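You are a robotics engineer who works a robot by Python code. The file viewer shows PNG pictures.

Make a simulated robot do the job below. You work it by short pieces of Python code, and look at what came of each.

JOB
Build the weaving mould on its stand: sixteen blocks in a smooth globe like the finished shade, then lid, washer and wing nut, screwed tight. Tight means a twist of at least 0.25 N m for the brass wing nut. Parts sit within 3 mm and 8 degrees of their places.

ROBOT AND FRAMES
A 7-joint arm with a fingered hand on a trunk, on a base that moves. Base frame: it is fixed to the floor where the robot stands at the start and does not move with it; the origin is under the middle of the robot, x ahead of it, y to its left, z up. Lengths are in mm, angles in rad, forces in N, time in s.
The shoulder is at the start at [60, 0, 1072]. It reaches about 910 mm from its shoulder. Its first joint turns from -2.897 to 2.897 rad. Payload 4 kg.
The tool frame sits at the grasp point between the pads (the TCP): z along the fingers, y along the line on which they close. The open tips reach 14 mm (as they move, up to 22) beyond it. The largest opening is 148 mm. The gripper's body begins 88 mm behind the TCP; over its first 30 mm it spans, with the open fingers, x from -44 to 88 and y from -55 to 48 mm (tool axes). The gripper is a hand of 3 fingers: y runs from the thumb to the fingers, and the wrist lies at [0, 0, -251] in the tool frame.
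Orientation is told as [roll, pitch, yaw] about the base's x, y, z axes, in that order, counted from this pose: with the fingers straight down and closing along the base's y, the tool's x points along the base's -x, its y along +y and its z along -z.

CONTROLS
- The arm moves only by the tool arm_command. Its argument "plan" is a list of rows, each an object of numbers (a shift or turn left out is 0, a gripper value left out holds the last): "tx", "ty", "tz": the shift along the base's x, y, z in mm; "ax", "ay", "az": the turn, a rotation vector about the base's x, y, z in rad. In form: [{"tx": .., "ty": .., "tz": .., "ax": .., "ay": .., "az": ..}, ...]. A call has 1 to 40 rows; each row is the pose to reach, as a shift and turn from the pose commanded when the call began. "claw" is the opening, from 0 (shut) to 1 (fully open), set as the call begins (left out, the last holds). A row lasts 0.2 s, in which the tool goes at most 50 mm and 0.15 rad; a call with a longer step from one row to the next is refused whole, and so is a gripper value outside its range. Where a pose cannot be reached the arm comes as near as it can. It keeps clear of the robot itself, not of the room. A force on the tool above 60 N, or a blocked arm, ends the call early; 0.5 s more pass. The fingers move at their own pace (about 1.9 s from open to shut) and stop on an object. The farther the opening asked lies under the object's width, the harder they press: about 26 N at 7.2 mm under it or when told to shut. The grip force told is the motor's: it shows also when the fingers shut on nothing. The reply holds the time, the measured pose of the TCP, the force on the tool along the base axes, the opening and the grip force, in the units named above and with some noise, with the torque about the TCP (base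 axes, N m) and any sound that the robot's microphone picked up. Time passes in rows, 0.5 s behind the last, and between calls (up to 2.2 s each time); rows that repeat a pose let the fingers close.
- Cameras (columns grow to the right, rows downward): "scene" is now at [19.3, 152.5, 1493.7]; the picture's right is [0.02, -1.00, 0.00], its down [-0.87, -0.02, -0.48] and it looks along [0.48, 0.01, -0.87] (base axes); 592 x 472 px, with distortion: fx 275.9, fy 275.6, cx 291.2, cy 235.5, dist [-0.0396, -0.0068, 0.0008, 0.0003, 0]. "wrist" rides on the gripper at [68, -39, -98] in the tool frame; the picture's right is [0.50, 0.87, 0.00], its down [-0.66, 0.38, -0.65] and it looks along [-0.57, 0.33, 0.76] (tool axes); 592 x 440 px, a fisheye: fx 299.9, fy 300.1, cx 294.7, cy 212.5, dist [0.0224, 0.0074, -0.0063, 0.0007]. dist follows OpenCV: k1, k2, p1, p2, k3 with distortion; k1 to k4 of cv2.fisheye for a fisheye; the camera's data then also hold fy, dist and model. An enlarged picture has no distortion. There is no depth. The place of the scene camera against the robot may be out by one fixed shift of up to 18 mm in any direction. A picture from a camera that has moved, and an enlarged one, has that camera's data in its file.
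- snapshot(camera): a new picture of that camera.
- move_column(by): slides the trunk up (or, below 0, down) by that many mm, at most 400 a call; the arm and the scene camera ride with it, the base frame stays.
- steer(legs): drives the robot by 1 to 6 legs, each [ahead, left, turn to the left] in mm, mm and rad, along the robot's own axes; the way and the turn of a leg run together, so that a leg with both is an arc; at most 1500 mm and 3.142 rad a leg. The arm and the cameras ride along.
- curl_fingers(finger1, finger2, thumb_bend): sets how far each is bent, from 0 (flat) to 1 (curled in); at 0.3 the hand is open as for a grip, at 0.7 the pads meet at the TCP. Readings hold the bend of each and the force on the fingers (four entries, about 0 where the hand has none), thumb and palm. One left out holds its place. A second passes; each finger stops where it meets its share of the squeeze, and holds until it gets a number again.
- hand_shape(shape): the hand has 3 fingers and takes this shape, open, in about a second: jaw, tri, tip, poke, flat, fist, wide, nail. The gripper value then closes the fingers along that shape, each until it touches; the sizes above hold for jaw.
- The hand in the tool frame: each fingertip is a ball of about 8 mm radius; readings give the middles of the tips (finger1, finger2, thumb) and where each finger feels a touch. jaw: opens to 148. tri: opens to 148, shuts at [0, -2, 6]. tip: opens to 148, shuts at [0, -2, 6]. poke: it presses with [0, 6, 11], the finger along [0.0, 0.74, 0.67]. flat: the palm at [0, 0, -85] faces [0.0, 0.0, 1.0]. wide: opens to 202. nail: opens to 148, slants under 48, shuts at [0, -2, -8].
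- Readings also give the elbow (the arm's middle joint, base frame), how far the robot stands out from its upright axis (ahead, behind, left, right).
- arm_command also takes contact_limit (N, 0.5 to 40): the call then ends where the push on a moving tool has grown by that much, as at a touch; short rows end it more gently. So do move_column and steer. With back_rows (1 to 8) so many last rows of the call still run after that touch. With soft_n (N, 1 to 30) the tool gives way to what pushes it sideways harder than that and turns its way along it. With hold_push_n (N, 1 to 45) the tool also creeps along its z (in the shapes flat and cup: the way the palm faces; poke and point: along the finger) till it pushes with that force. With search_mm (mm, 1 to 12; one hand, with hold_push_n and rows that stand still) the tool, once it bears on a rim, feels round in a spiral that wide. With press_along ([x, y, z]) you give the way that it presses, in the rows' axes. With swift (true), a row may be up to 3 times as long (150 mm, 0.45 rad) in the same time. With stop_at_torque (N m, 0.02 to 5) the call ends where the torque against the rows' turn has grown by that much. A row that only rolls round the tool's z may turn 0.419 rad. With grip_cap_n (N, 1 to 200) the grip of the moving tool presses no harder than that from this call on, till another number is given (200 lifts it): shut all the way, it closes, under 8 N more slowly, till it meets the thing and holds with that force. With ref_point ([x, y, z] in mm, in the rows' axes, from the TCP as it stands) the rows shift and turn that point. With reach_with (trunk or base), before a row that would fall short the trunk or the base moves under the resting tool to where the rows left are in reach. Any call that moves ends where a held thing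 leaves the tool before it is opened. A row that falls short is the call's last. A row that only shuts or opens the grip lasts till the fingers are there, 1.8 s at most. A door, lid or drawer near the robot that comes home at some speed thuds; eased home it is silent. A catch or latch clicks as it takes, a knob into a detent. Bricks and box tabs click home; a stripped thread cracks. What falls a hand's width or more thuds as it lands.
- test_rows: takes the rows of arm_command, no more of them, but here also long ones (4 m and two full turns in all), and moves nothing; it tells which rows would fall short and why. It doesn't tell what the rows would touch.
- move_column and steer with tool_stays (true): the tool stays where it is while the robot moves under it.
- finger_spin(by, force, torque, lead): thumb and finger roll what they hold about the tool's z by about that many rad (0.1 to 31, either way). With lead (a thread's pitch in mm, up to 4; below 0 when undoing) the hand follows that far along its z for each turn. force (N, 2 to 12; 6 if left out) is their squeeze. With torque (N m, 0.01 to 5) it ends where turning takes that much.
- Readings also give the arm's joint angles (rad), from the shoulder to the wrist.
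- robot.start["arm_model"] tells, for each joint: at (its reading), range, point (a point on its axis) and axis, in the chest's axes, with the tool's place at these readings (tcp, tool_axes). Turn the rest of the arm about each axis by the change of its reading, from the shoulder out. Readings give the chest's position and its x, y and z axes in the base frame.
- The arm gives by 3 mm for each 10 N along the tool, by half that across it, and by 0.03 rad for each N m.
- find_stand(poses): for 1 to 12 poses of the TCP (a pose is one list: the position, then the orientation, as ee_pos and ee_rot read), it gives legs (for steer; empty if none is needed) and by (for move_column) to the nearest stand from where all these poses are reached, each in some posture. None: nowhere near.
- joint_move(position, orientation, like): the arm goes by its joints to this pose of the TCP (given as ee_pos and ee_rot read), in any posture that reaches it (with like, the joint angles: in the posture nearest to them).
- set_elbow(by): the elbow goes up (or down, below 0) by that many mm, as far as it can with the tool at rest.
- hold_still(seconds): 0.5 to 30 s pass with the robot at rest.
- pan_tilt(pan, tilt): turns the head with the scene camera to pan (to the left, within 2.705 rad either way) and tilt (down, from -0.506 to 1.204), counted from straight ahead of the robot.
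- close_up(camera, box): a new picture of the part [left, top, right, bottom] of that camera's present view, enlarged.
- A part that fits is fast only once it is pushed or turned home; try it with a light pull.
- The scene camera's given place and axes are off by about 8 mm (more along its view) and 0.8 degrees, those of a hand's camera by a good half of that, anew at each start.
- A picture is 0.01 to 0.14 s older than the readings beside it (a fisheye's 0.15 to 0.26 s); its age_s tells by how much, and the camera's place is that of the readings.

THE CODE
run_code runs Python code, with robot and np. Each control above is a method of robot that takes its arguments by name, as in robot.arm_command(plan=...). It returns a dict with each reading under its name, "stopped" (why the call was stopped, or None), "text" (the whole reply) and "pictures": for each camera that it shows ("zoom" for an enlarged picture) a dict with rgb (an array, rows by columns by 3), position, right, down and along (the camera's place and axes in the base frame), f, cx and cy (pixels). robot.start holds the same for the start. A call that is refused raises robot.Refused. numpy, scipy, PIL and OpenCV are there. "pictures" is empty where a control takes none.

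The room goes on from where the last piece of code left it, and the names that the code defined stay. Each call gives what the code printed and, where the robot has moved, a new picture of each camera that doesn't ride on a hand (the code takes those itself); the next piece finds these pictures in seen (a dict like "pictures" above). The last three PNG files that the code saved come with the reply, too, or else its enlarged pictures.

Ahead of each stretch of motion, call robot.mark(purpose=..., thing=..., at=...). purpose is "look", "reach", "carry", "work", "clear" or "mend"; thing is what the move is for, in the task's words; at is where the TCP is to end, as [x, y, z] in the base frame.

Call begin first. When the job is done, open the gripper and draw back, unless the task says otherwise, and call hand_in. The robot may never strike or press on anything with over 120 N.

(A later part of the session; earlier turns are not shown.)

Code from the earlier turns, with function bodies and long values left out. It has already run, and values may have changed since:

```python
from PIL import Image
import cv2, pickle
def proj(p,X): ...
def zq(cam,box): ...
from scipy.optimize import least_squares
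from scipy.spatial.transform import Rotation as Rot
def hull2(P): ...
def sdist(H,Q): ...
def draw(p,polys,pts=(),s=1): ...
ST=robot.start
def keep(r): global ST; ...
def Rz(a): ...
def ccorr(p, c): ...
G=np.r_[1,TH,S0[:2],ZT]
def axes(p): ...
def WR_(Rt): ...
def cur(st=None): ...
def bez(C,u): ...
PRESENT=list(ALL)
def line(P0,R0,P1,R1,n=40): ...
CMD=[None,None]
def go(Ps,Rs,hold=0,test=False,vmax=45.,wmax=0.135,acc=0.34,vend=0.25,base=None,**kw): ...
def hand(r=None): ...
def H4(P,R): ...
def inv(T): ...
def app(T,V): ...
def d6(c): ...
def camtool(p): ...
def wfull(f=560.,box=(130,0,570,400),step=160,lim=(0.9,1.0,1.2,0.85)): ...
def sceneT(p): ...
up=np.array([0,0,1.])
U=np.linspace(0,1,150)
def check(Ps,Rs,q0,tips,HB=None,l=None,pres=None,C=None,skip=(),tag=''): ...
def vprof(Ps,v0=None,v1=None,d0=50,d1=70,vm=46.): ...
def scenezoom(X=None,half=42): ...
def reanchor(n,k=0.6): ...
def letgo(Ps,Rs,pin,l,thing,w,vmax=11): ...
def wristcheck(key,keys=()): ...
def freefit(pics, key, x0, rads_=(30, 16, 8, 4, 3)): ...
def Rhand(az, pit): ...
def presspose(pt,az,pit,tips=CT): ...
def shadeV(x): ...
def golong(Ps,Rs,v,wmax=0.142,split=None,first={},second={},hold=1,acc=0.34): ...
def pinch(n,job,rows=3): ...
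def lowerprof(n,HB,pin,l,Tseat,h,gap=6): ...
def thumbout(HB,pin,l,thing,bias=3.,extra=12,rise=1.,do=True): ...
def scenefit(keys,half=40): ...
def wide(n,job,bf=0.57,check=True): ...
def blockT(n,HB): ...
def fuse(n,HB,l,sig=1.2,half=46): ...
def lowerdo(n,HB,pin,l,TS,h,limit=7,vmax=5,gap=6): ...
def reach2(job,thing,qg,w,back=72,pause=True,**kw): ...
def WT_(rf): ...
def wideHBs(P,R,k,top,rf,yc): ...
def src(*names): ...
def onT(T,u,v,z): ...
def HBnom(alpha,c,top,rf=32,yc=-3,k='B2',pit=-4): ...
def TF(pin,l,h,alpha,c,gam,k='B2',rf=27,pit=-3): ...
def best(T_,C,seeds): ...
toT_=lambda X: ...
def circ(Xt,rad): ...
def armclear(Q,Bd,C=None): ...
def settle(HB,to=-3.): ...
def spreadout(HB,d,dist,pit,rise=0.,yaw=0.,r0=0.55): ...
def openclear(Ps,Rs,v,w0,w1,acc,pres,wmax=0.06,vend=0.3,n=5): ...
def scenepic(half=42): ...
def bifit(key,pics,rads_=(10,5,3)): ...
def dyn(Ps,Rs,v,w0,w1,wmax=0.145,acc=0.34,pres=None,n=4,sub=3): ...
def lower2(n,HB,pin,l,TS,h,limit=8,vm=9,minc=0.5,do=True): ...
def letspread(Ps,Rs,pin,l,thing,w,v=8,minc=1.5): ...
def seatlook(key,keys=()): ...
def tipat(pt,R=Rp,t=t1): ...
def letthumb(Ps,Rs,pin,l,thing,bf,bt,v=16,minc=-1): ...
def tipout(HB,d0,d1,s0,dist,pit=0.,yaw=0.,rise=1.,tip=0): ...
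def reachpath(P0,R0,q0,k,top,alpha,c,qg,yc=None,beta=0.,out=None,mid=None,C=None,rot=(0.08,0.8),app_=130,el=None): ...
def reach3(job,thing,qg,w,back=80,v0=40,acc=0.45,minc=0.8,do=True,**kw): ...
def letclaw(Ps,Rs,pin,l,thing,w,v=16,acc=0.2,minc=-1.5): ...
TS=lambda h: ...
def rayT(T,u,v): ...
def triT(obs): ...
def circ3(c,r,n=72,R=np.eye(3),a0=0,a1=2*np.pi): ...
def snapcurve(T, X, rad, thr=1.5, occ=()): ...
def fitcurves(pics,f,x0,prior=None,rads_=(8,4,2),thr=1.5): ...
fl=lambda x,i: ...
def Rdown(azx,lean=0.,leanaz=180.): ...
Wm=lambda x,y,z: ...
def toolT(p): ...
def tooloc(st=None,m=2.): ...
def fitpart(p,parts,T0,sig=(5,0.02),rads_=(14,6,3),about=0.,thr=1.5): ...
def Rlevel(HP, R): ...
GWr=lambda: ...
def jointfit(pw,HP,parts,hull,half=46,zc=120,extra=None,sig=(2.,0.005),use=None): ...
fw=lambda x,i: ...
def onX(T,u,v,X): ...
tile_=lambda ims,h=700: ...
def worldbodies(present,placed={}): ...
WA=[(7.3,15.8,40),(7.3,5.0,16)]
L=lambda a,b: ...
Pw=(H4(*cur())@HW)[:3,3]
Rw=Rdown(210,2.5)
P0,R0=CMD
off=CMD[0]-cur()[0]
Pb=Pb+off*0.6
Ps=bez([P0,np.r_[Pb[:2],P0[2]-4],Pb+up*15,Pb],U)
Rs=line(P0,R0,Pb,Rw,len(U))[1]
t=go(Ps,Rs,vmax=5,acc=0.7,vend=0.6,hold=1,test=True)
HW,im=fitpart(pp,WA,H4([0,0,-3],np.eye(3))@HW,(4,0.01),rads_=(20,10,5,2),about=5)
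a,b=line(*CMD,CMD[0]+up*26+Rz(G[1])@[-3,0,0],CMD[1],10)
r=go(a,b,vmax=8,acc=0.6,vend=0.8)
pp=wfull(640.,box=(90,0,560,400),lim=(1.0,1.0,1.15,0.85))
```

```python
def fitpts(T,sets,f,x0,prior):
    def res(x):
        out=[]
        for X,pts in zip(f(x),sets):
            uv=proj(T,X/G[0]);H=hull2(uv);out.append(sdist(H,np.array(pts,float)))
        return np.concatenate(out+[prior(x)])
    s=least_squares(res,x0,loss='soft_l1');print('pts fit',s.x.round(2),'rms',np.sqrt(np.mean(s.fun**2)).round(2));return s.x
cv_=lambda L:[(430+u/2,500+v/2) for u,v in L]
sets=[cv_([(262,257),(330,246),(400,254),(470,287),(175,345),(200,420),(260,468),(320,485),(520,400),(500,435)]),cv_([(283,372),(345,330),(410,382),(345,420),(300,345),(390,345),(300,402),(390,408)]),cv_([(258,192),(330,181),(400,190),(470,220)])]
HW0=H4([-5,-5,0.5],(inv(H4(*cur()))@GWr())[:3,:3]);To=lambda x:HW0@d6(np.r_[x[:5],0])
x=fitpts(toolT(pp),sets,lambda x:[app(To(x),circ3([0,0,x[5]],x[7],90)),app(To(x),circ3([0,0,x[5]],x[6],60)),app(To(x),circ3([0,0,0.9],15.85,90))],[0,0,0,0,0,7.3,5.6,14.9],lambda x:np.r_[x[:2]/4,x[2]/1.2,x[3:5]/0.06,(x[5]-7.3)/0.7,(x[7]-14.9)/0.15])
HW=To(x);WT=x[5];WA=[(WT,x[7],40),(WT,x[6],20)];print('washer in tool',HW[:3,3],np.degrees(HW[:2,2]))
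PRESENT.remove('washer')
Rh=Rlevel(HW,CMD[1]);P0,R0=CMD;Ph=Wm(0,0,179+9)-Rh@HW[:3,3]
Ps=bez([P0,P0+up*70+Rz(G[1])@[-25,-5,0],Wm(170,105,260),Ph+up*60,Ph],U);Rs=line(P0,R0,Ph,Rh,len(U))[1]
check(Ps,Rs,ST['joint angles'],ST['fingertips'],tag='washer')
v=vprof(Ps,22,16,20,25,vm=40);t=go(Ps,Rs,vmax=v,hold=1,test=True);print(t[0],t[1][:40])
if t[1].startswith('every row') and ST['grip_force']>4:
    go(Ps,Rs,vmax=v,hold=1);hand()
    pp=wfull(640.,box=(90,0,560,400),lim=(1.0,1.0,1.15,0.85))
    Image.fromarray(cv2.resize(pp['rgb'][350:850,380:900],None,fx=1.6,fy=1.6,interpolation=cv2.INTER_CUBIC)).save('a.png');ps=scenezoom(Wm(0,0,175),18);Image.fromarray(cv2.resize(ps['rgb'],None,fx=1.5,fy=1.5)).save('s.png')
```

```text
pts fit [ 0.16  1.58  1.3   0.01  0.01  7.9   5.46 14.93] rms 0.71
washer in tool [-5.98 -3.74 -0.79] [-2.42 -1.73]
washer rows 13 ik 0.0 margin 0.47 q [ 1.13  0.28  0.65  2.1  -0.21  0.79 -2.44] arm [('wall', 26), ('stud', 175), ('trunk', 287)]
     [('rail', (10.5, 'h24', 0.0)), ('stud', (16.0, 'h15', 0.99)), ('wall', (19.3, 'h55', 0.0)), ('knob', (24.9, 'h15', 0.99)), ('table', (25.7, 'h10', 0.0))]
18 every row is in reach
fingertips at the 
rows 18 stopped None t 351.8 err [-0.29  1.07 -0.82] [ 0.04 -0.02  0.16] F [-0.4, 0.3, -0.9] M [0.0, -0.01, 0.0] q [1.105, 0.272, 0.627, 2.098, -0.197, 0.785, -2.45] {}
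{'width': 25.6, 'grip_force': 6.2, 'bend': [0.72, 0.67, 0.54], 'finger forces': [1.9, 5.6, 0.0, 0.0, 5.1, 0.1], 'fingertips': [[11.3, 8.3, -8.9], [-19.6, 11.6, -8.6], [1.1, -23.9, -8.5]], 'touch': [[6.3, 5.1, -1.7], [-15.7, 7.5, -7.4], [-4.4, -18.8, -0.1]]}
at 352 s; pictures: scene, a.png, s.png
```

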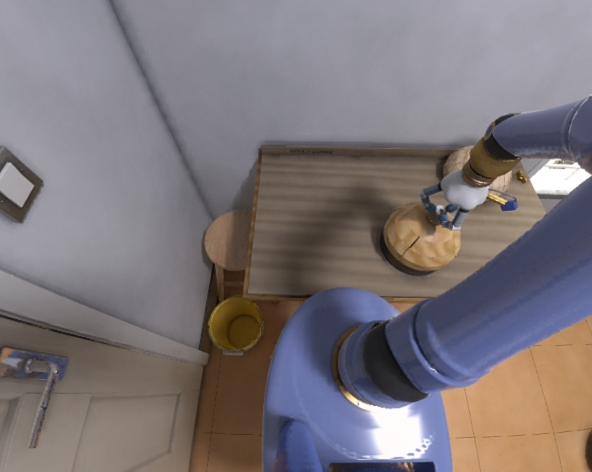

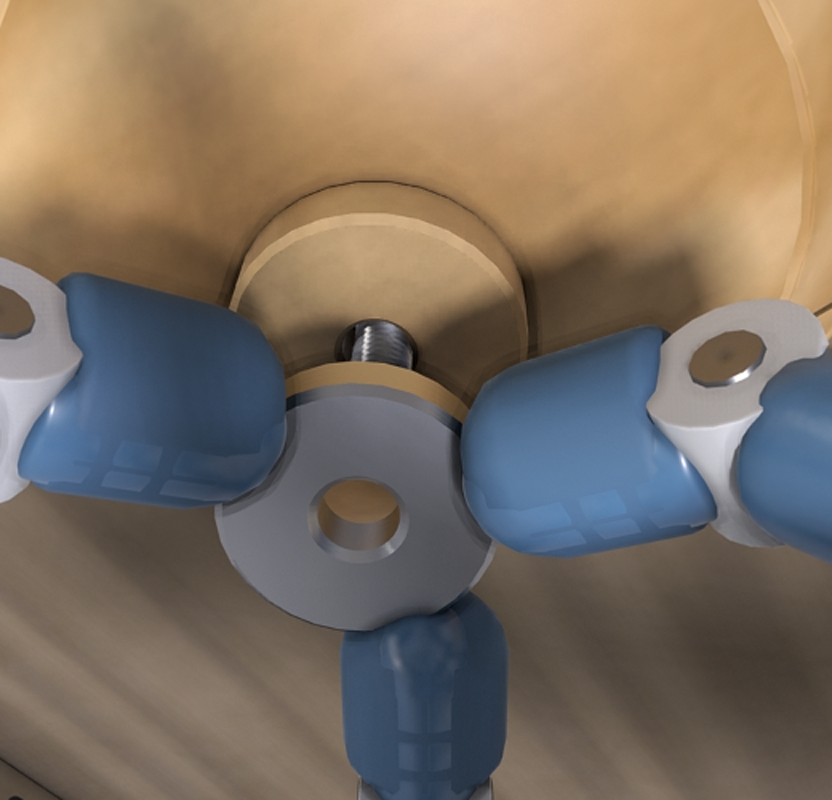

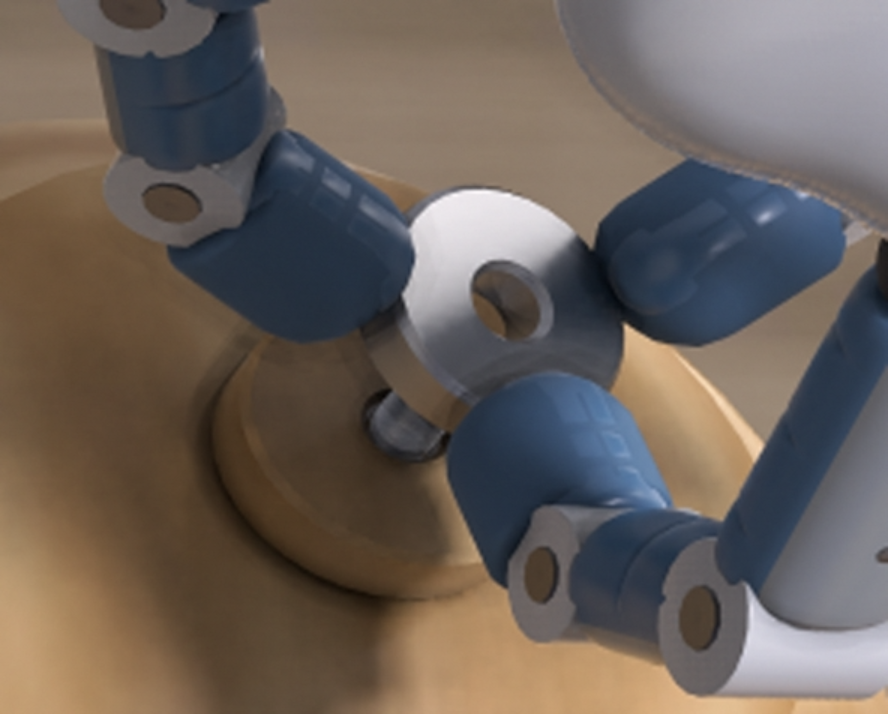

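```python
cw=lambda L:np.array([(380+u/1.6,350+v/1.6) for u,v in L]);cs=lambda L:np.array(L)/1.5
Sw=[cw([(288,412),(330,398),(375,397),(420,408),(460,432),(222,515),(240,565),(280,603),(330,626),(360,631),(488,550),(470,585)]),cw([(309,520),(358,476),(409,520),(360,564),(323,490),(395,490),(324,551),(395,551)]),cw([(288,378),(330,363),(375,362),(420,372),(465,400)])]
Ss=[cs([(413,225),(440,200),(480,190),(530,203),(570,233),(595,265),(402,305),(415,345),(440,378),(468,400)]),cs([(471,285),(500,261),(535,272),(553,305),(545,335),(520,341),(485,322)]),cs([(362,345),(380,378),(410,408),(445,430)])]
Kw=[cw([(230,305),(265,250),(320,221),(375,213),(435,223),(490,258),(524,320)]),cw([(336,345),(350,326),(378,318),(405,328),(420,355)]),cw([(245,262),(290,207),(340,185),(385,181),(440,195),(490,232)])]
Ks=[cs([(222,400),(222,445),(250,500),(300,543),(360,568),(420,573)]),cs([(362,415),(375,446),(410,463),(438,459)]),cs([(212,445),(232,505),(290,565),(360,594),(420,600)])]
Tt0=inv(GWr())@H4(*cur());tc=camtool(pp);Cw=H4(tc['position'],axes(tc));TS0=sceneT(ps)
def cams2(x):
    Tl=Tt0@d6(x[:6]);Cc=Tl@Cw;Tw=dict(tc);Tw['position']=Cc[:3,3]/G[0];Tw['right'],Tw['down'],Tw['along']=Cc[:3,:3].T
    return Tl,Tw,ccorr(TS0,np.r_[0,0,0,x[6:9]])
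def wcirc(Tp): return [app(Tp,circ3([0,0,7.9],14.93,90)),app(Tp,circ3([0,0,7.9],5.46,60)),app(Tp,circ3([0,0,0.9],15.85,90))]
def kcirc(x): return [circ3([x[14],x[15],x[16]-1],x[17],90),circ3([x[14],x[15],x[16]],5.5,60),circ3([x[14],x[15],x[16]-8.3],x[17],90)]
def resw(x):
    Tl,Tw,Ts=cams2(x);Tp=Tl@HW@d6(np.r_[x[9:14],0]);o=[]
    for T,S,K in((Tw,Sw,Kw),(Ts,Ss,Ks)):
        o+=[sdist(hull2(proj(T,X/G[0])),q) for X,q in zip(wcirc(Tp),S)];o+=[sdist(hull2(proj(T,X/G[0])),q)*w for X,q,w in zip(kcirc(x),K,(1,1,0.5))]
    return np.concatenate(o+[x[:3]/1.5,x[3:6]/0.004,x[6:9]/0.002,x[9:12]/4,x[12:14]/0.4,x[14:16]/0.2,[(x[16]-162.1)/0.3,(x[17]-20.3)/0.4]])
s=least_squares(resw,np.r_[np.zeros(16),162.1,20.3],loss='soft_l1',x_scale=np.r_[1,1,1,[.01]*3,[.002]*3,1,1,1,.05,.05,1,1,1,1]);x=s.x
Tl,Tw,Ts=cams2(x);HW2=HW@d6(np.r_[x[9:14],0]);Tp=Tl@HW2
print(x.round(3),'rms',np.sqrt(np.mean(s.fun**2)));print('washer at',Tp[:3,3],'normal tilt',np.degrees(np.arcsin(Tp[:2,2])),'in tool',HW2[:3,3],np.degrees(np.arcsin(HW2[:2,2])))
stud=[circ3([0,0,z],4,30) for z in(162.1,166,178)]
a=draw(Tw,[proj(Tw,X/G[0]) for X in wcirc(Tp)+kcirc(x)+stud]);Image.fromarray(cv2.resize(a[350:850,380:900],None,fx=1.6,fy=1.6)).save('a.png')
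Image.fromarray(draw(Ts,[proj(Ts,X/G[0]) for X in wcirc(Tp)+kcirc(x)+stud],s=1.5)).save('s.png')
```

```text
[  0.23  -0.34  -0.47   0.    -0.     0.     0.     0.    -0.     0.77   0.67  -2.28   0.17  -0.16  -0.01   0.02 162.01  20.02] rms 2.3070967578545605
washer at [  0.73   1.39 185.39] normal tilt [-9.21 -9.88] in tool [-6.88 -3.48  1.52] [10.37 -5.62]
at 352 s; pictures: a.png, s.png
```

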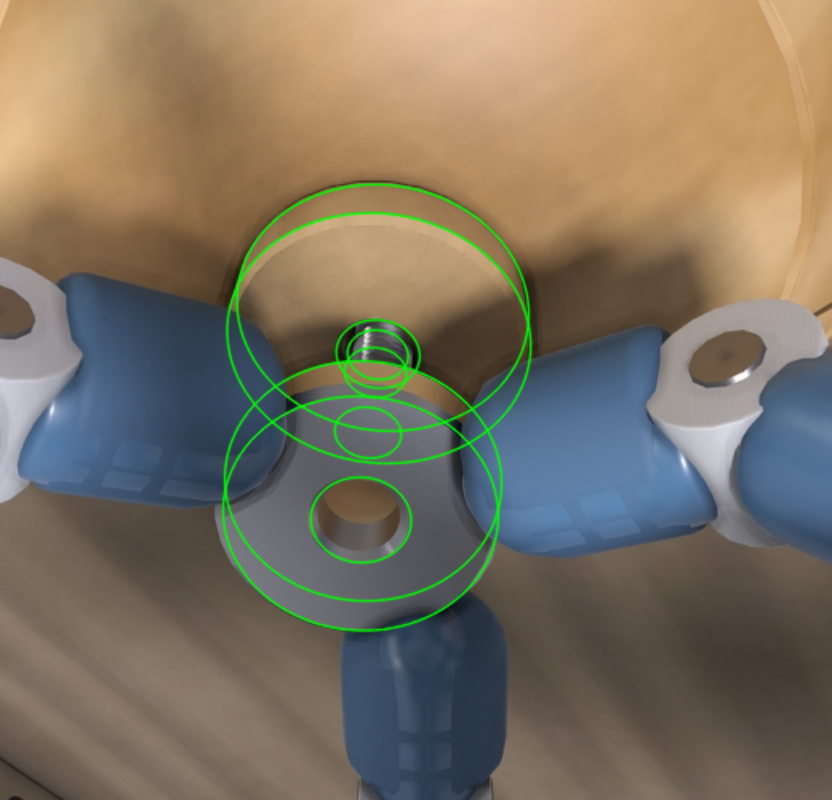

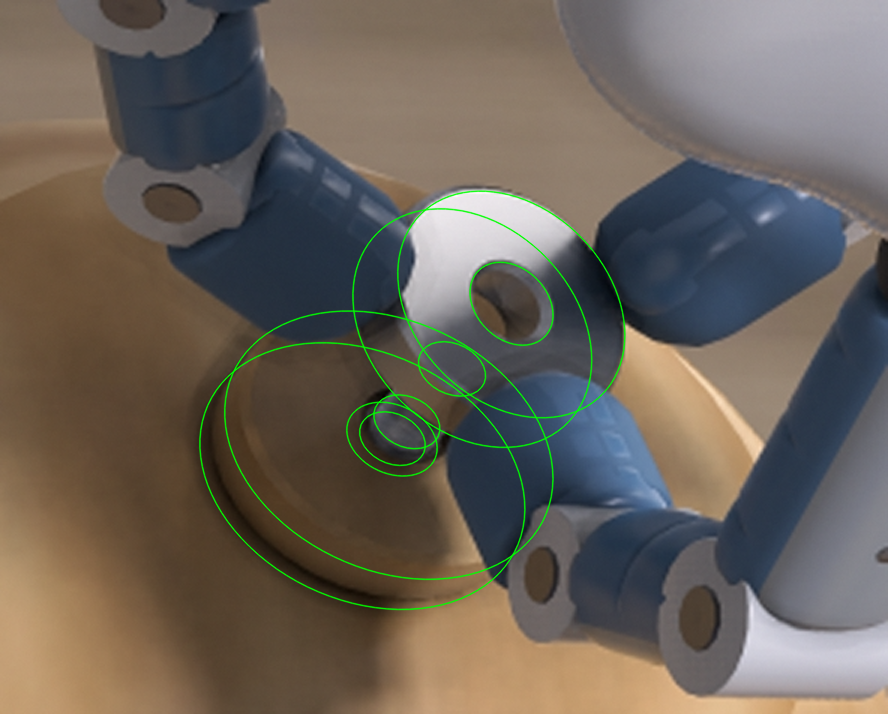

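```python
def cdist(uv,q):
    d=np.roll(uv,-1,0)-uv;t=np.clip(((q[:,None]-uv[None])*d[None]).sum(2)/(d*d).sum(1),0,1);e=q[:,None]-(uv[None]+t[...,None]*d[None]);D=np.linalg.norm(e,axis=2);j=D.argmin(1);i=np.arange(len(q))
    return D[i,j]*np.sign(d[j,0]*e[i,j,1]-d[j,1]*e[i,j,0])
def resw(x,grp=False):
    Tl,Tw,Ts=cams2(x);Tp=Tl@HW@d6(np.r_[x[9:14],0]);o=[]
    for T,S,K in((Tw,Sw,Kw),(Ts,Ss,Ks)):
        o+=[cdist(proj(T,X/G[0]),q) for X,q in zip(wcirc(Tp),S)];o+=[cdist(proj(T,X/G[0]),q)*w for X,q,w in zip(kcirc(x),K,(1,1,0.5))]
    if grp: return [np.sqrt(np.mean(a**2)).round(1) for a in o]
    return np.concatenate(o+[x[:3]/1.5,x[3:6]/0.004,x[6:9]/0.004,x[9:12]/4,x[12:14]/0.4,x[14:16]/0.3,[(x[16]-162.1)/0.4,(x[17]-20.3)/0.4]])
s=least_squares(resw,x,x_scale=np.r_[1,1,1,[.01]*3,[.002]*3,1,1,1,.05,.05,1,1,1,1],diff_step=None,jac='3-point');x=s.x
Tl,Tw,Ts=cams2(x);HW2=HW@d6(np.r_[x[9:14],0]);Tp=Tl@HW2
print(np.round(x,4).tolist(),resw(x,True));print('washer at',Tp[:3,3],'normal tilt',np.degrees(np.arcsin(Tp[:2,2])),'in tool',HW2[:3,3],np.degrees(np.arcsin(HW2[:2,2])))
a=draw(Tw,[proj(Tw,X/G[0]) for X in wcirc(Tp)+kcirc(x)+stud]);Image.fromarray(cv2.resize(a[350:850,380:900],None,fx=1.6,fy=1.6)).save('a.png')
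Image.fromarray(draw(Ts,[proj(Ts,X/G[0]) for X in wcirc(Tp)+kcirc(x)+stud],s=1.5)).save('s.png')
```

```text
[0.7006, -0.3008, -0.1666, 0.0044, -0.0062, 0.0002, 0.0012, 0.001, 0.0015, 1.1791, 1.2406, -2.9234, 0.1848, -0.1683, -0.0127, 0.0838, 161.8714, 20.5217] [np.float64(0.8), np.float64(1.1), np.float64(0.7), np.float64(1.8), np.float64(1.9), np.float64(0.8), np.float64(2.2), np.float64(2.0), np.float64(1.1), np.float64(4.4), np.float64(5.9), np.float64(3.2)]
washer at [  0.74   1.76 184.46] normal tilt [-10.03 -10.55] in tool [-7.5  -3.17  2.19] [11.22 -5.99]
at 352 s; pictures: a.png, s.png
```

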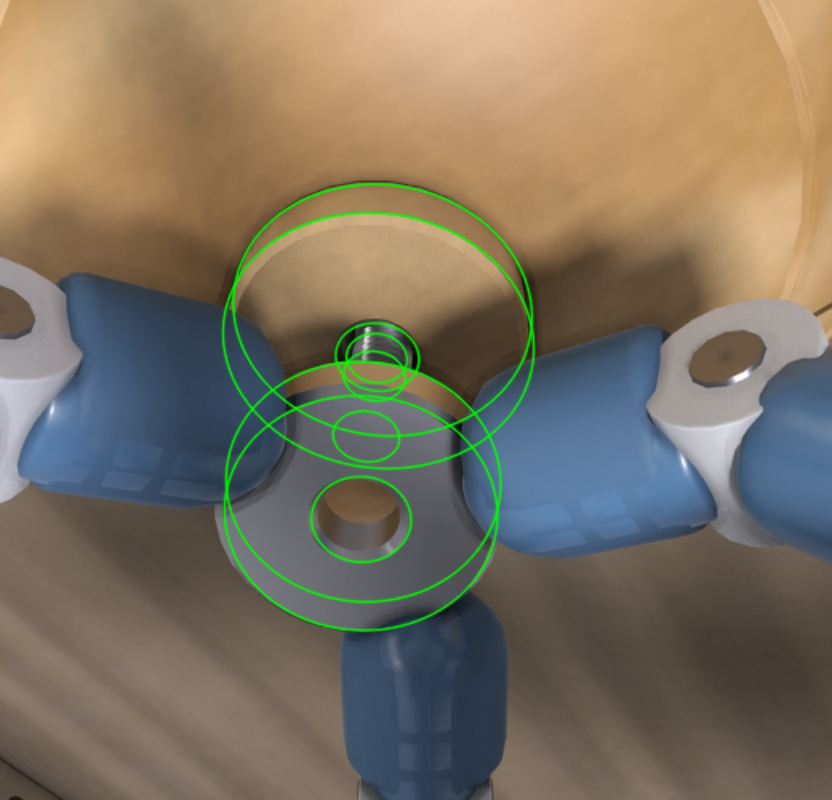

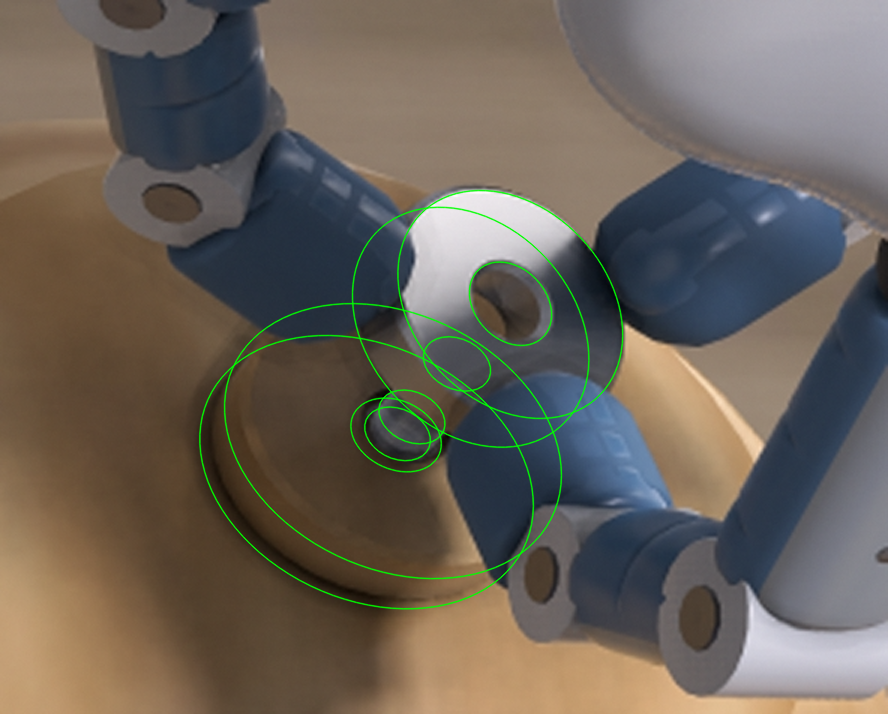

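```python
def wcirc(Tp,k=1.,th=7.9): return [app(Tp,circ3([0,0,th],14.93*k,90)),app(Tp,circ3([0,0,th],5.46*k,60)),app(Tp,circ3([0,0,0.9],15.85*k,90))]
def resw(x,grp=False):
    Tl,Tw,Ts=cams2(x);Tp=Tl@HW@d6(np.r_[x[9:14],0]);o=[]
    for T,S,K in((Tw,Sw,Kw),(Ts,Ss,Ks)):
        o+=[cdist(proj(T,X/G[0]),q) for X,q in zip(wcirc(Tp,x[18],x[19]),S)];o+=[cdist(proj(T,X/G[0]),q)*w for X,q,w in zip(kcirc(x),K,(1,1,0.5))]
    if grp: return [float(np.sqrt(np.mean(a**2)).round(1)) for a in o]
    return np.concatenate(o+[x[:3]/2,x[3:6]/0.005,x[6:9]/0.004,x[9:12]/4,x[12:14]/0.4,x[14:16]/0.3,[(x[16]-162.1)/0.4,(x[17]-20.1)/0.4,(x[18]-1)/0.05,(x[19]-7.7)/0.7]])
s=least_squares(resw,np.r_[x[:18],1,7.9],x_scale=np.r_[1,1,1,[.01]*3,[.002]*3,1,1,1,.05,.05,1,1,1,1,.03,1],jac='3-point');x=s.x
Tl,Tw,Ts=cams2(x);HW2=HW@d6(np.r_[x[9:14],0]);Tp=Tl@HW2
print(np.round(x,4).tolist(),resw(x,True));print('washer at',Tp[:3,3],'normal tilt',np.degrees(np.arcsin(Tp[:2,2])),'in tool',HW2[:3,3],np.degrees(np.arcsin(HW2[:2,2])))
a=draw(Tw,[proj(Tw,X/G[0]) for X in wcirc(Tp,*x[18:])+kcirc(x)+stud],Sw+Kw);Image.fromarray(cv2.resize(a[350:850,380:900],None,fx=1.6,fy=1.6)).save('a.png')
Image.fromarray(draw(Ts,[proj(Ts,X/G[0]) for X in wcirc(Tp,*x[18:])+kcirc(x)+stud],Ss+Ks,s=1.5)).save('s.png')
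```

```text
[0.7627, -0.2666, -0.2213, 0.0062, -0.0086, 0.0002, 0.0014, 0.001, 0.0019, 1.1571, 1.2298, -2.8298, 0.185, -0.166, -0.0222, 0.0797, 161.8949, 20.5135, 1.001, 7.7791] [0.8, 1.1, 0.8, 1.8, 1.9, 0.8, 2.1, 2.1, 1.0, 4.4, 5.9, 3.2]
washer at [  0.65   1.75 184.63] normal tilt [-10.06 -10.54] in tool [-7.47 -3.17  2.09] [11.11 -6.07]
at 352 s; pictures: a.png, s.png
```

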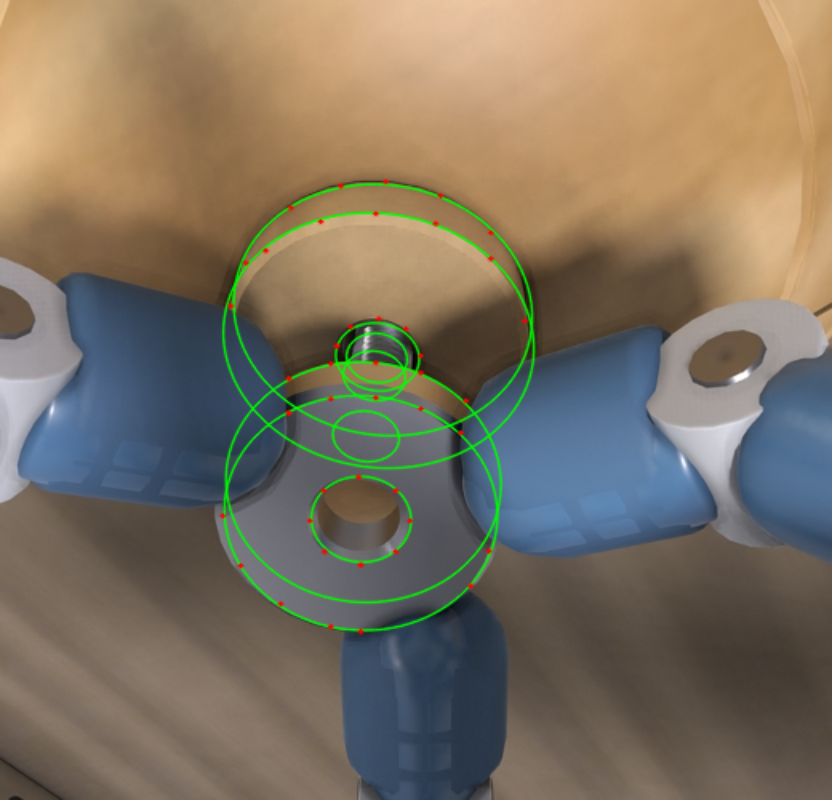

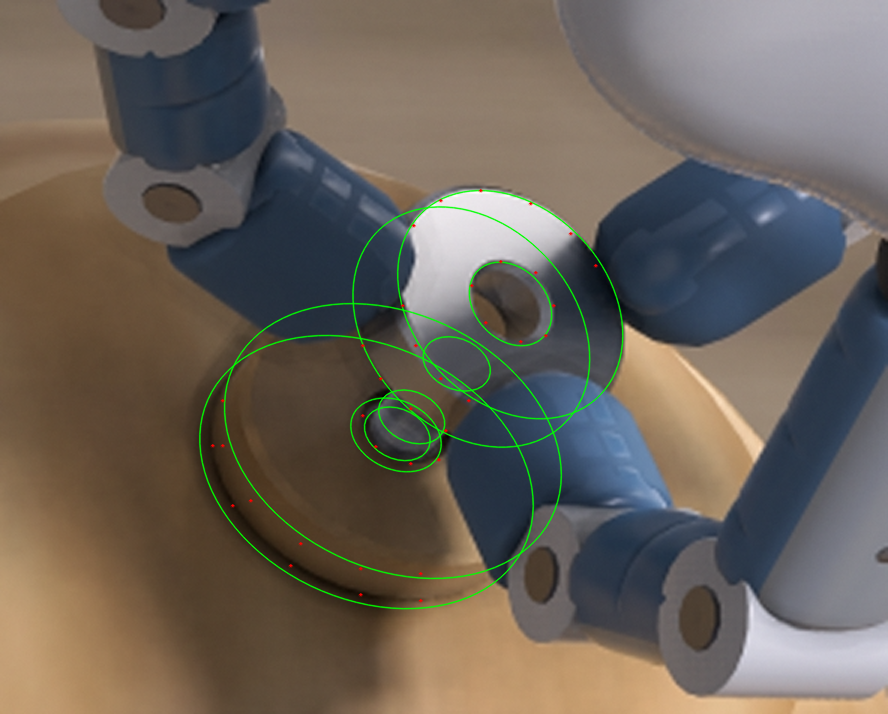

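```python
Ks[0]=cs([(238,410),(246,455),(283,511),(329,546),(400,569)])
s=least_squares(resw,x,loss='soft_l1',x_scale=np.r_[1,1,1,[.01]*3,[.002]*3,1,1,1,.05,.05,1,1,1,1,.03,1],jac='3-point');x=s.x
Tl,Tw,Ts=cams2(x);HW2=HW@d6(np.r_[x[9:14],0]);Tp=Tl@HW2
print(np.round(x,4).tolist(),resw(x,True));print('washer at',Tp[:3,3],'normal tilt',np.degrees(np.arcsin(Tp[:2,2])),'in tool',HW2[:3,3],np.degrees(np.arcsin(HW2[:2,2])))
Image.fromarray(draw(Ts,[proj(Ts,X/G[0]) for X in wcirc(Tp,*x[18:])+kcirc(x)+stud],Ss+Ks,s=1.5)).save('s.png')
```

```text
[-0.8226, 0.2081, 1.3662, 0.0021, -0.0038, 0.0002, 0.0001, 0.0004, -0.0012, 0.5202, 0.2511, -1.7759, 0.1692, -0.1674, -0.0266, -0.0107, 162.0853, 19.7066, 0.9918, 7.8935] [0.9, 0.9, 0.5, 0.9, 0.4, 0.6, 2.4, 1.8, 0.7, 1.3, 4.4, 0.6]
washer at [  1.22   1.97 184.1 ] normal tilt [-9.81 -9.7 ] in tool [-6.48 -3.73  1.01] [10.73 -5.26]
at 352 s; pictures: s.png
```

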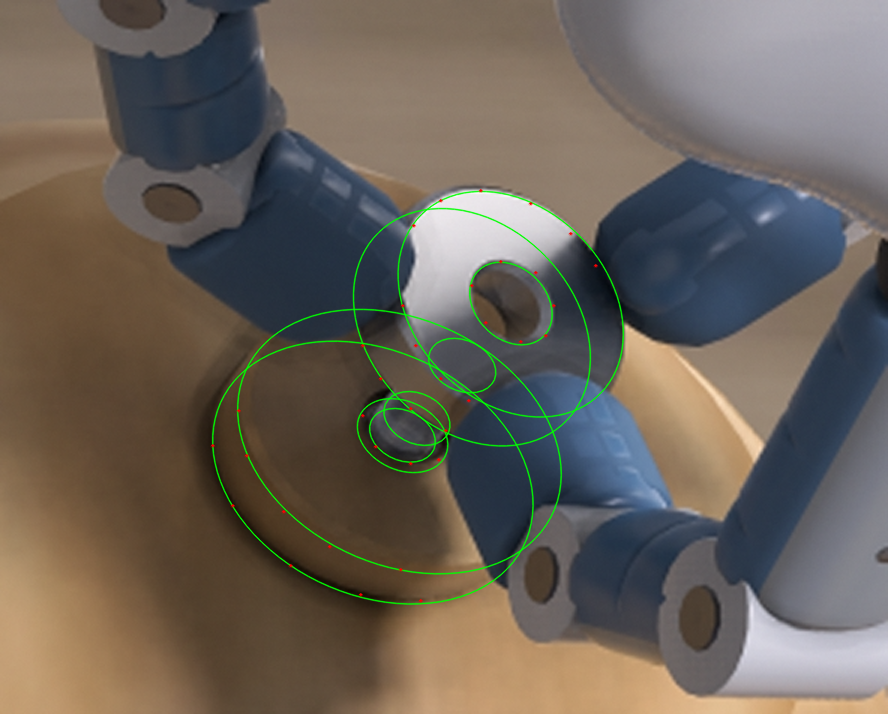

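```python
HW=HW2;K=inv(GWr()@Tp)@H4(*CMD)   # commanded tool pose seen from the washer
a_=Tp[:3,2];v_=np.cross(a_,[0,0,1.]);Rlv=Rot.from_rotvec(v_/np.linalg.norm(v_)*np.arcsin(np.linalg.norm(v_))).as_matrix()
tgt=np.array([-0.15,0.35,182.5]);ss=np.linspace(0,1,20)
Ts_=[GWr()@H4(Tp[:3,3]*(1-u)+tgt*u,Rot.from_rotvec(Rot.from_matrix(Rlv).as_rotvec()*u).as_matrix()@Tp[:3,:3])@K for u in ss]
Ps,Rs=[T[:3,3] for T in Ts_],[T[:3,:3] for T in Ts_]
t=go(Ps,Rs,vmax=10,wmax=0.12,acc=0.7,vend=0.4,test=True);print(t[0],t[1][:40])
if t[1].startswith('every row'):
    go(Ps,Rs,vmax=10,wmax=0.12,acc=0.7,vend=0.4,hold=1);hand()
    pp=wfull(640.,box=(90,0,560,400),lim=(1.0,1.0,1.15,0.85))
    Image.fromarray(cv2.resize(pp['rgb'][400:900,380:900],None,fx=1.6,fy=1.6,interpolation=cv2.INTER_CUBIC)).save('a.png');ps=scenezoom(Wm(0,0,175),18);Image.fromarray(cv2.resize(ps['rgb'],None,fx=1.5,fy=1.5)).save('s.png')
```

```text
3 every row is in reach
fingertips at the 
rows 4 stopped None t 352.9 err [ 0.16 -0.05 -0.93] [-0.28 -0.02  0.  ] F [0.4, -0.2, -1.0] M [-0.03, 0.0, -0.01] q [0.878, 0.323, 0.553, 2.037, -0.471, 0.942, -2.133] {}
{'width': 26.0, 'grip_force': 6.1, 'bend': [0.72, 0.67, 0.54], 'finger forces': [2.5, 5.4, 0.1, 0.0, 5.7, 0.0], 'fingertips': [[11.7, 7.5, -9.1], [-19.6, 11.6, -8.6], [1.1, -23.9, -8.5]], 'touch': [[6.9, 5.2, -2.2], [-16.3, 8.2, -7.6], [-5.3, -20.1, -1.0]]}
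at 353 s; pictures: scene, a.png, s.png
```

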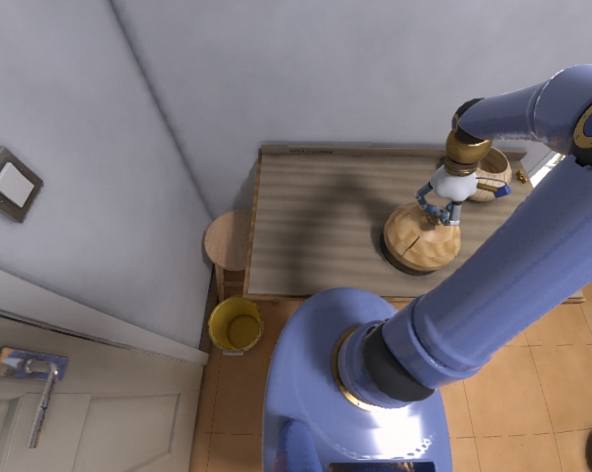

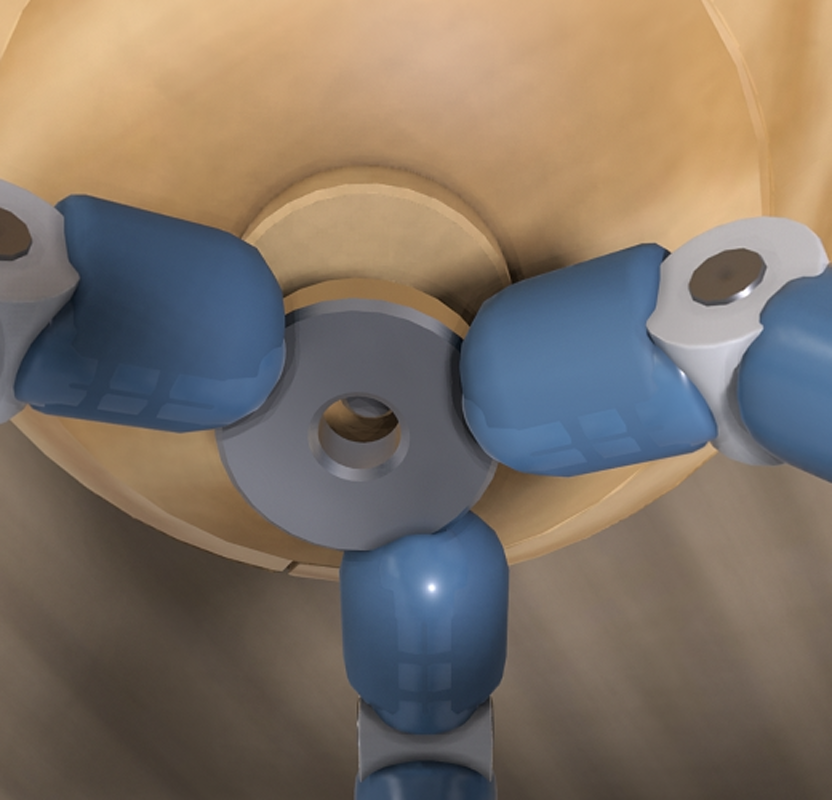

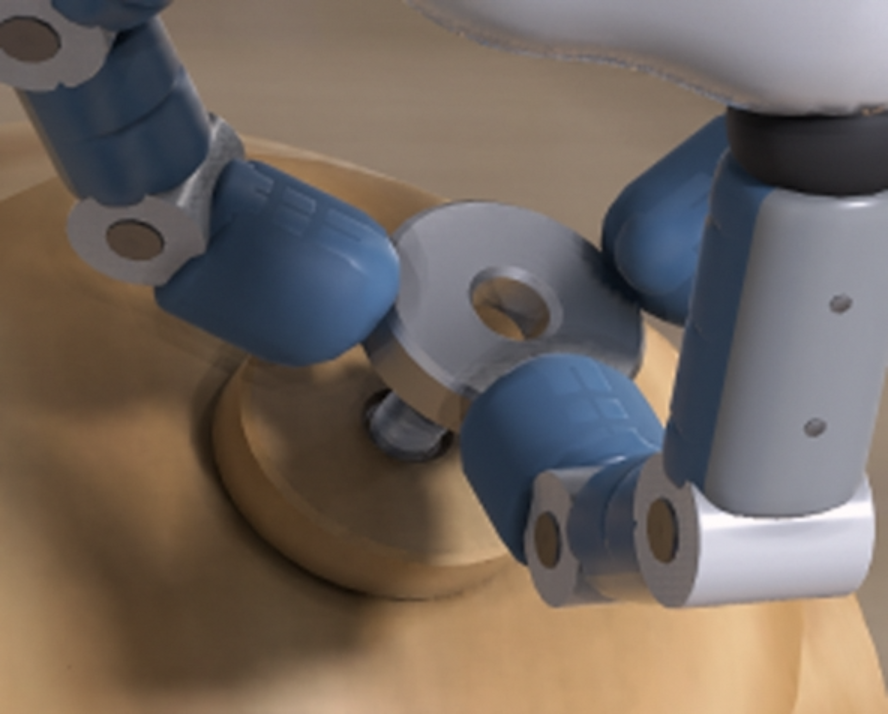

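```python
cw=lambda L:np.array([(380+u/1.6,400+v/1.6) for u,v in L])
Sw=[cw([(288,327),(330,313),(375,311),(420,324),(455,346),(222,432),(240,483),(280,522),(330,546),(360,551),(488,468),(470,503)]),cw([(309,436),(358,392),(409,436),(360,481),(323,406),(395,406),(324,468),(395,468)]),cw([(288,295),(330,280),(375,279),(420,290),(465,319)])]
Ss=[cs([(410,225),(440,209),(480,204),(530,213),(570,235),(600,262),(400,310),(415,342),(440,369),(465,386)]),cs([(469,290),(495,266),(535,273),(560,303),(556,330),(525,342),(487,323)]),cs([(362,345),(380,378),(410,407),(445,427)])]
Kw=[cw([(245,248),(280,207),(320,188),(360,184),(420,192),(470,220),(500,260)]),cw([(345,403),(355,414),(369,418),(385,415),(394,405)]),cw([(245,225),(290,184),(340,168),(385,167),(440,182),(490,228)])]
Tt0=inv(GWr())@H4(*cur());tc=camtool(pp);Cw=H4(tc['position'],axes(tc));TS0=sceneT(ps)
def resw2(x,grp=False):
    Tl,Tw,Ts=cams2(x);Tp=Tl@HW@d6(np.r_[x[9:14],0]);o=[];kc=kcirc(x)
    for T,S in((Tw,Sw),(Ts,Ss)): o+=[cdist(proj(T,X/G[0]),q) for X,q in zip(wcirc(Tp,0.992,7.9),S)]
    o+=[cdist(proj(Tw,X/G[0]),q)*w for X,q,w in zip([kc[0],circ3([0,0,178.2],3.95,60),kc[2]],Kw,(1,1.5,0.3))]
    o+=[cdist(proj(Ts,X/G[0]),q)*w for X,q,w in zip(kc,Ks,(1,0.2,1))]
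    if grp: return [float(np.sqrt(np.mean(a**2)).round(1)) for a in o]
    return np.concatenate(o+[x[:3]/2,x[3:6]/0.005,x[6:9]/0.003,x[9:12]/0.6,x[12:14]/0.05,x[14:16]/0.4,[(x[16]-162.1)/0.3,(x[17]-19.8)/0.3]])
s=least_squares(resw2,np.r_[np.zeros(16),162.1,19.8],loss='soft_l1',x_scale=np.r_[1,1,1,[.01]*3,[.002]*3,1,1,1,.05,.05,1,1,1,1],jac='3-point');x=s.x
Tl,Tw,Ts=cams2(x);HW2=HW@d6(np.r_[x[9:14],0]);Tp=Tl@HW2
print(np.round(x,3).tolist(),resw2(x,True));print('washer at',Tp[:3,3],'normal tilt',np.degrees(np.arcsin(Tp[:2,2])))
a=draw(Tw,[proj(Tw,X/G[0]) for X in wcirc(Tp,.992)+kcirc(x)[:1]+stud[2:]]);Image.fromarray(cv2.resize(a[400:900,380:900],None,fx=1.2,fy=1.2)).save('a.png')
```

```text
[-0.617, -0.148, 0.613, -0.001, -0.001, 0.0, 0.001, 0.001, -0.0, 0.035, 0.132, -0.298, 0.045, -0.006, 0.068, -0.693, 162.035, 19.506] [0.8, 0.4, 0.4, 1.5, 1.7, 0.6, 0.9, 1.5, 0.5, 1.3, 1.0, 0.7]
washer at [  0.25  -0.88 183.03] normal tilt [-0.05 -2.29]
at 353 s; pictures: a.png
```

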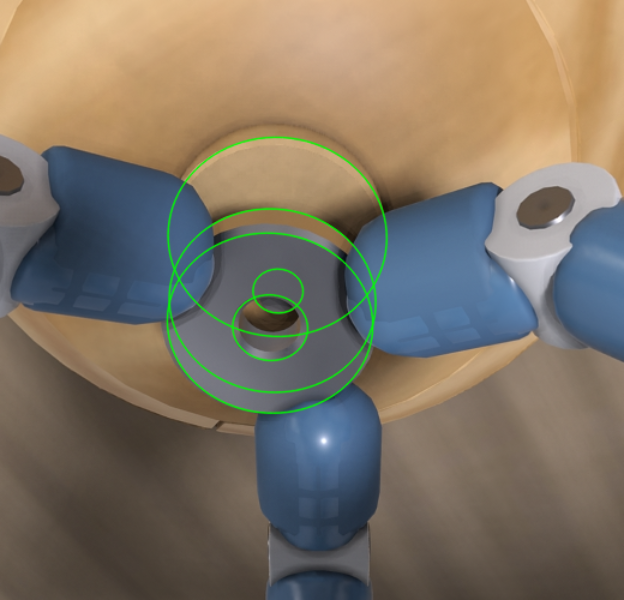

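```python
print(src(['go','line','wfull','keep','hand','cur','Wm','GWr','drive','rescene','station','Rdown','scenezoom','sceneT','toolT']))
print(cur()); print(CMD); print(Tp); print(HW2); print(G)
```

```text
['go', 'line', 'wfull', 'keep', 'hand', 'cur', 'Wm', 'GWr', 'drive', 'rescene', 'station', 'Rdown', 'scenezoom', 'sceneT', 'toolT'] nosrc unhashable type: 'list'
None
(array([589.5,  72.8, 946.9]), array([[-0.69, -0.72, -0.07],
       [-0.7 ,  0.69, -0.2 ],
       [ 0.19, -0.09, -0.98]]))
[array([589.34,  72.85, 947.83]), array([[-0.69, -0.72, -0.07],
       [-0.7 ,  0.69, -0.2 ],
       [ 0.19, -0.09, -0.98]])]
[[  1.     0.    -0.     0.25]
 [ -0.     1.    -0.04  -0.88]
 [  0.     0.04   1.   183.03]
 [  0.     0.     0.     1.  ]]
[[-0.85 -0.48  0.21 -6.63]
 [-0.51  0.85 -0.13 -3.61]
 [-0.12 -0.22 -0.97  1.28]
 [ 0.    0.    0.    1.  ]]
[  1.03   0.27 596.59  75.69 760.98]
at 353 s; pictures: none, as the robot has not moved
```

```python
p=wfull(640.,box=(90,0,560,400),lim=(1.0,1.0,1.15,0.85))
Image.fromarray(p['rgb']).save('w.png')
s=scenezoom(Wm(0,0,175),20)
Image.fromarray(s['rgb']).save('s.png')
hand()
```

```text
{'width': 26.0, 'grip_force': 6.1, 'bend': [0.72, 0.67, 0.54], 'finger forces': [2.5, 5.4, 0.1, 0.0, 5.7, 0.0], 'fingertips': [[11.7, 7.5, -9.1], [-19.6, 11.6, -8.6], [1.1, -23.9, -8.5]], 'touch': [[6.9, 5.2, -2.2], [-16.3, 8.2, -7.6], [-5.3, -20.1, -1.0]]}
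at 353 s; pictures: w.png, s.png
```

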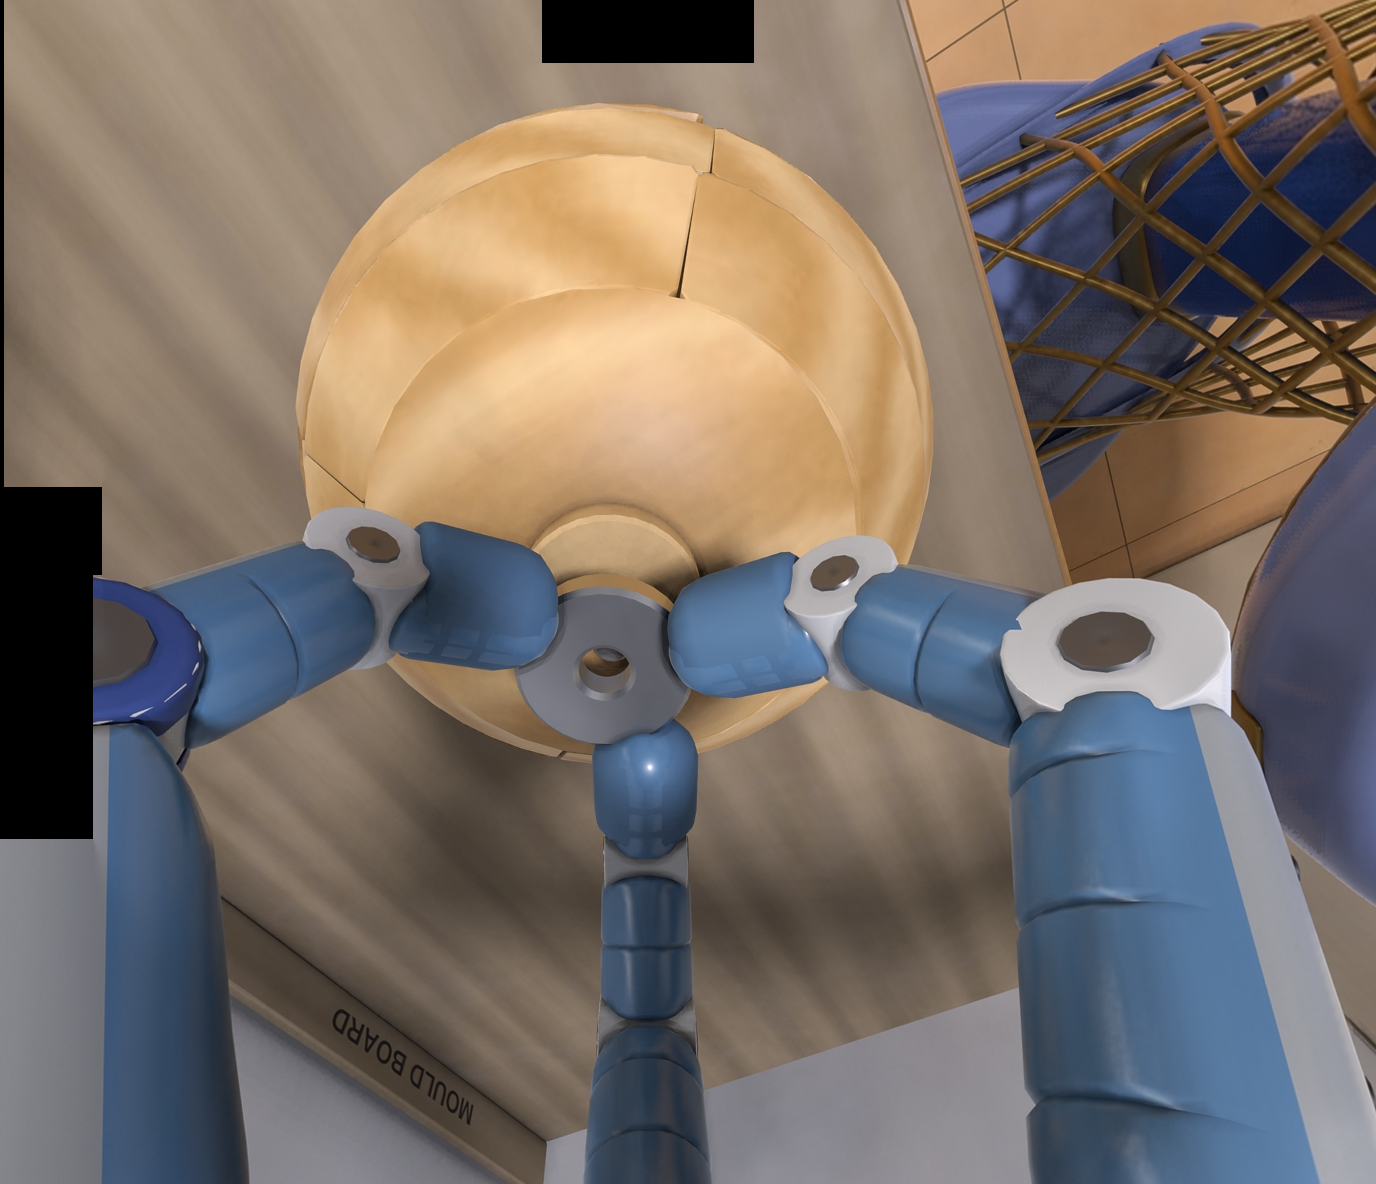

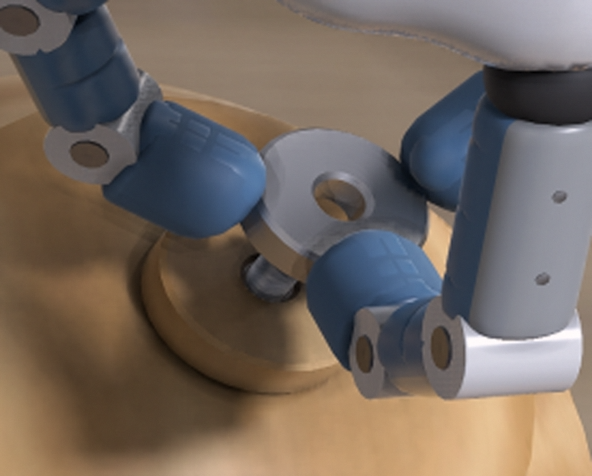

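```python
P0,R0=CMD[0].copy(),CMD[1].copy()
d=Rz(G[1])@np.array([-0.25,0.85,0])
robot.mark(purpose='carry',thing='washer',at=list(P0+d+[0,0,-17]))
rows=[]
for s,z in [(0.7,-1),(1,-2.5),(1,-4.5),(1,-7),(1,-10),(1,-13),(1,-15.5),(1,-17),(1,-17)]:
    rows.append(dict(tx=d[0]*s,ty=d[1]*s,tz=z))
r=keep(robot.arm_command(plan=rows,contact_limit=3.0))
print(r['text'])
CMD[:]=cur() if r['stopped'] else [P0+d+[0,0,-17],R0]
print(cur()[0]-P0)
p=wfull(640.,box=(90,0,560,400),lim=(1.0,1.0,1.15,0.85))
Image.fromarray(p['rgb']).save('w.png')
s=scenezoom(Wm(0,0,175),20)
Image.fromarray(s['rgb']).save('s.png')
```

```text
time_s: 354.9
ee_pos: [588.3, 74.3, 931.2]
ee_rot: [-0.086, 0.191, 0.794]
wrist_force: [-1.0, -0.5, -1.2]
moment: [-0.04, 0.0, -0.01]
width: 26.0
grip_force: 6.0
shape: nail
bend: [0.72, 0.67, 0.54]
finger forces: [2.8, 4.8, 0.0, 0.1, 5.8, 0.0]
fingertips: [[11.3, 6.9, -8.3], [-19.6, 11.6, -8.6], [1.1, -23.9, -8.5]]
touch: [[7.8, 5.0, -1.7], [-16.1, 7.5, -6.5], [-4.8, -19.7, -0.7]]
joint angles: [0.864, 0.356, 0.539, 2.053, -0.494, 0.902, -2.107]
elbow: [351.0, 104.9, 1375.2]
joints allow a turn about the tool's z of: [6.283, -1.396]
trunk travel left (down, up): [-507.0, 83.0]
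robot x, y, heading: [160.1, 150.5, 0.287]
stands out: [465.0, 345.0, 330.0, 306.0]
chest position: [160.4, 154.3, 1072.4]
chest axes: [[0.9601, 0.2796, -0.0001], [-0.2796, 0.9601, 0.0], [0.0001, 0.0, 1.0]]
head pan, tilt: [0.019, 1.065]
[ -1.04   1.45 -16.63]
at 355 s; pictures: scene, w.png, s.png
```

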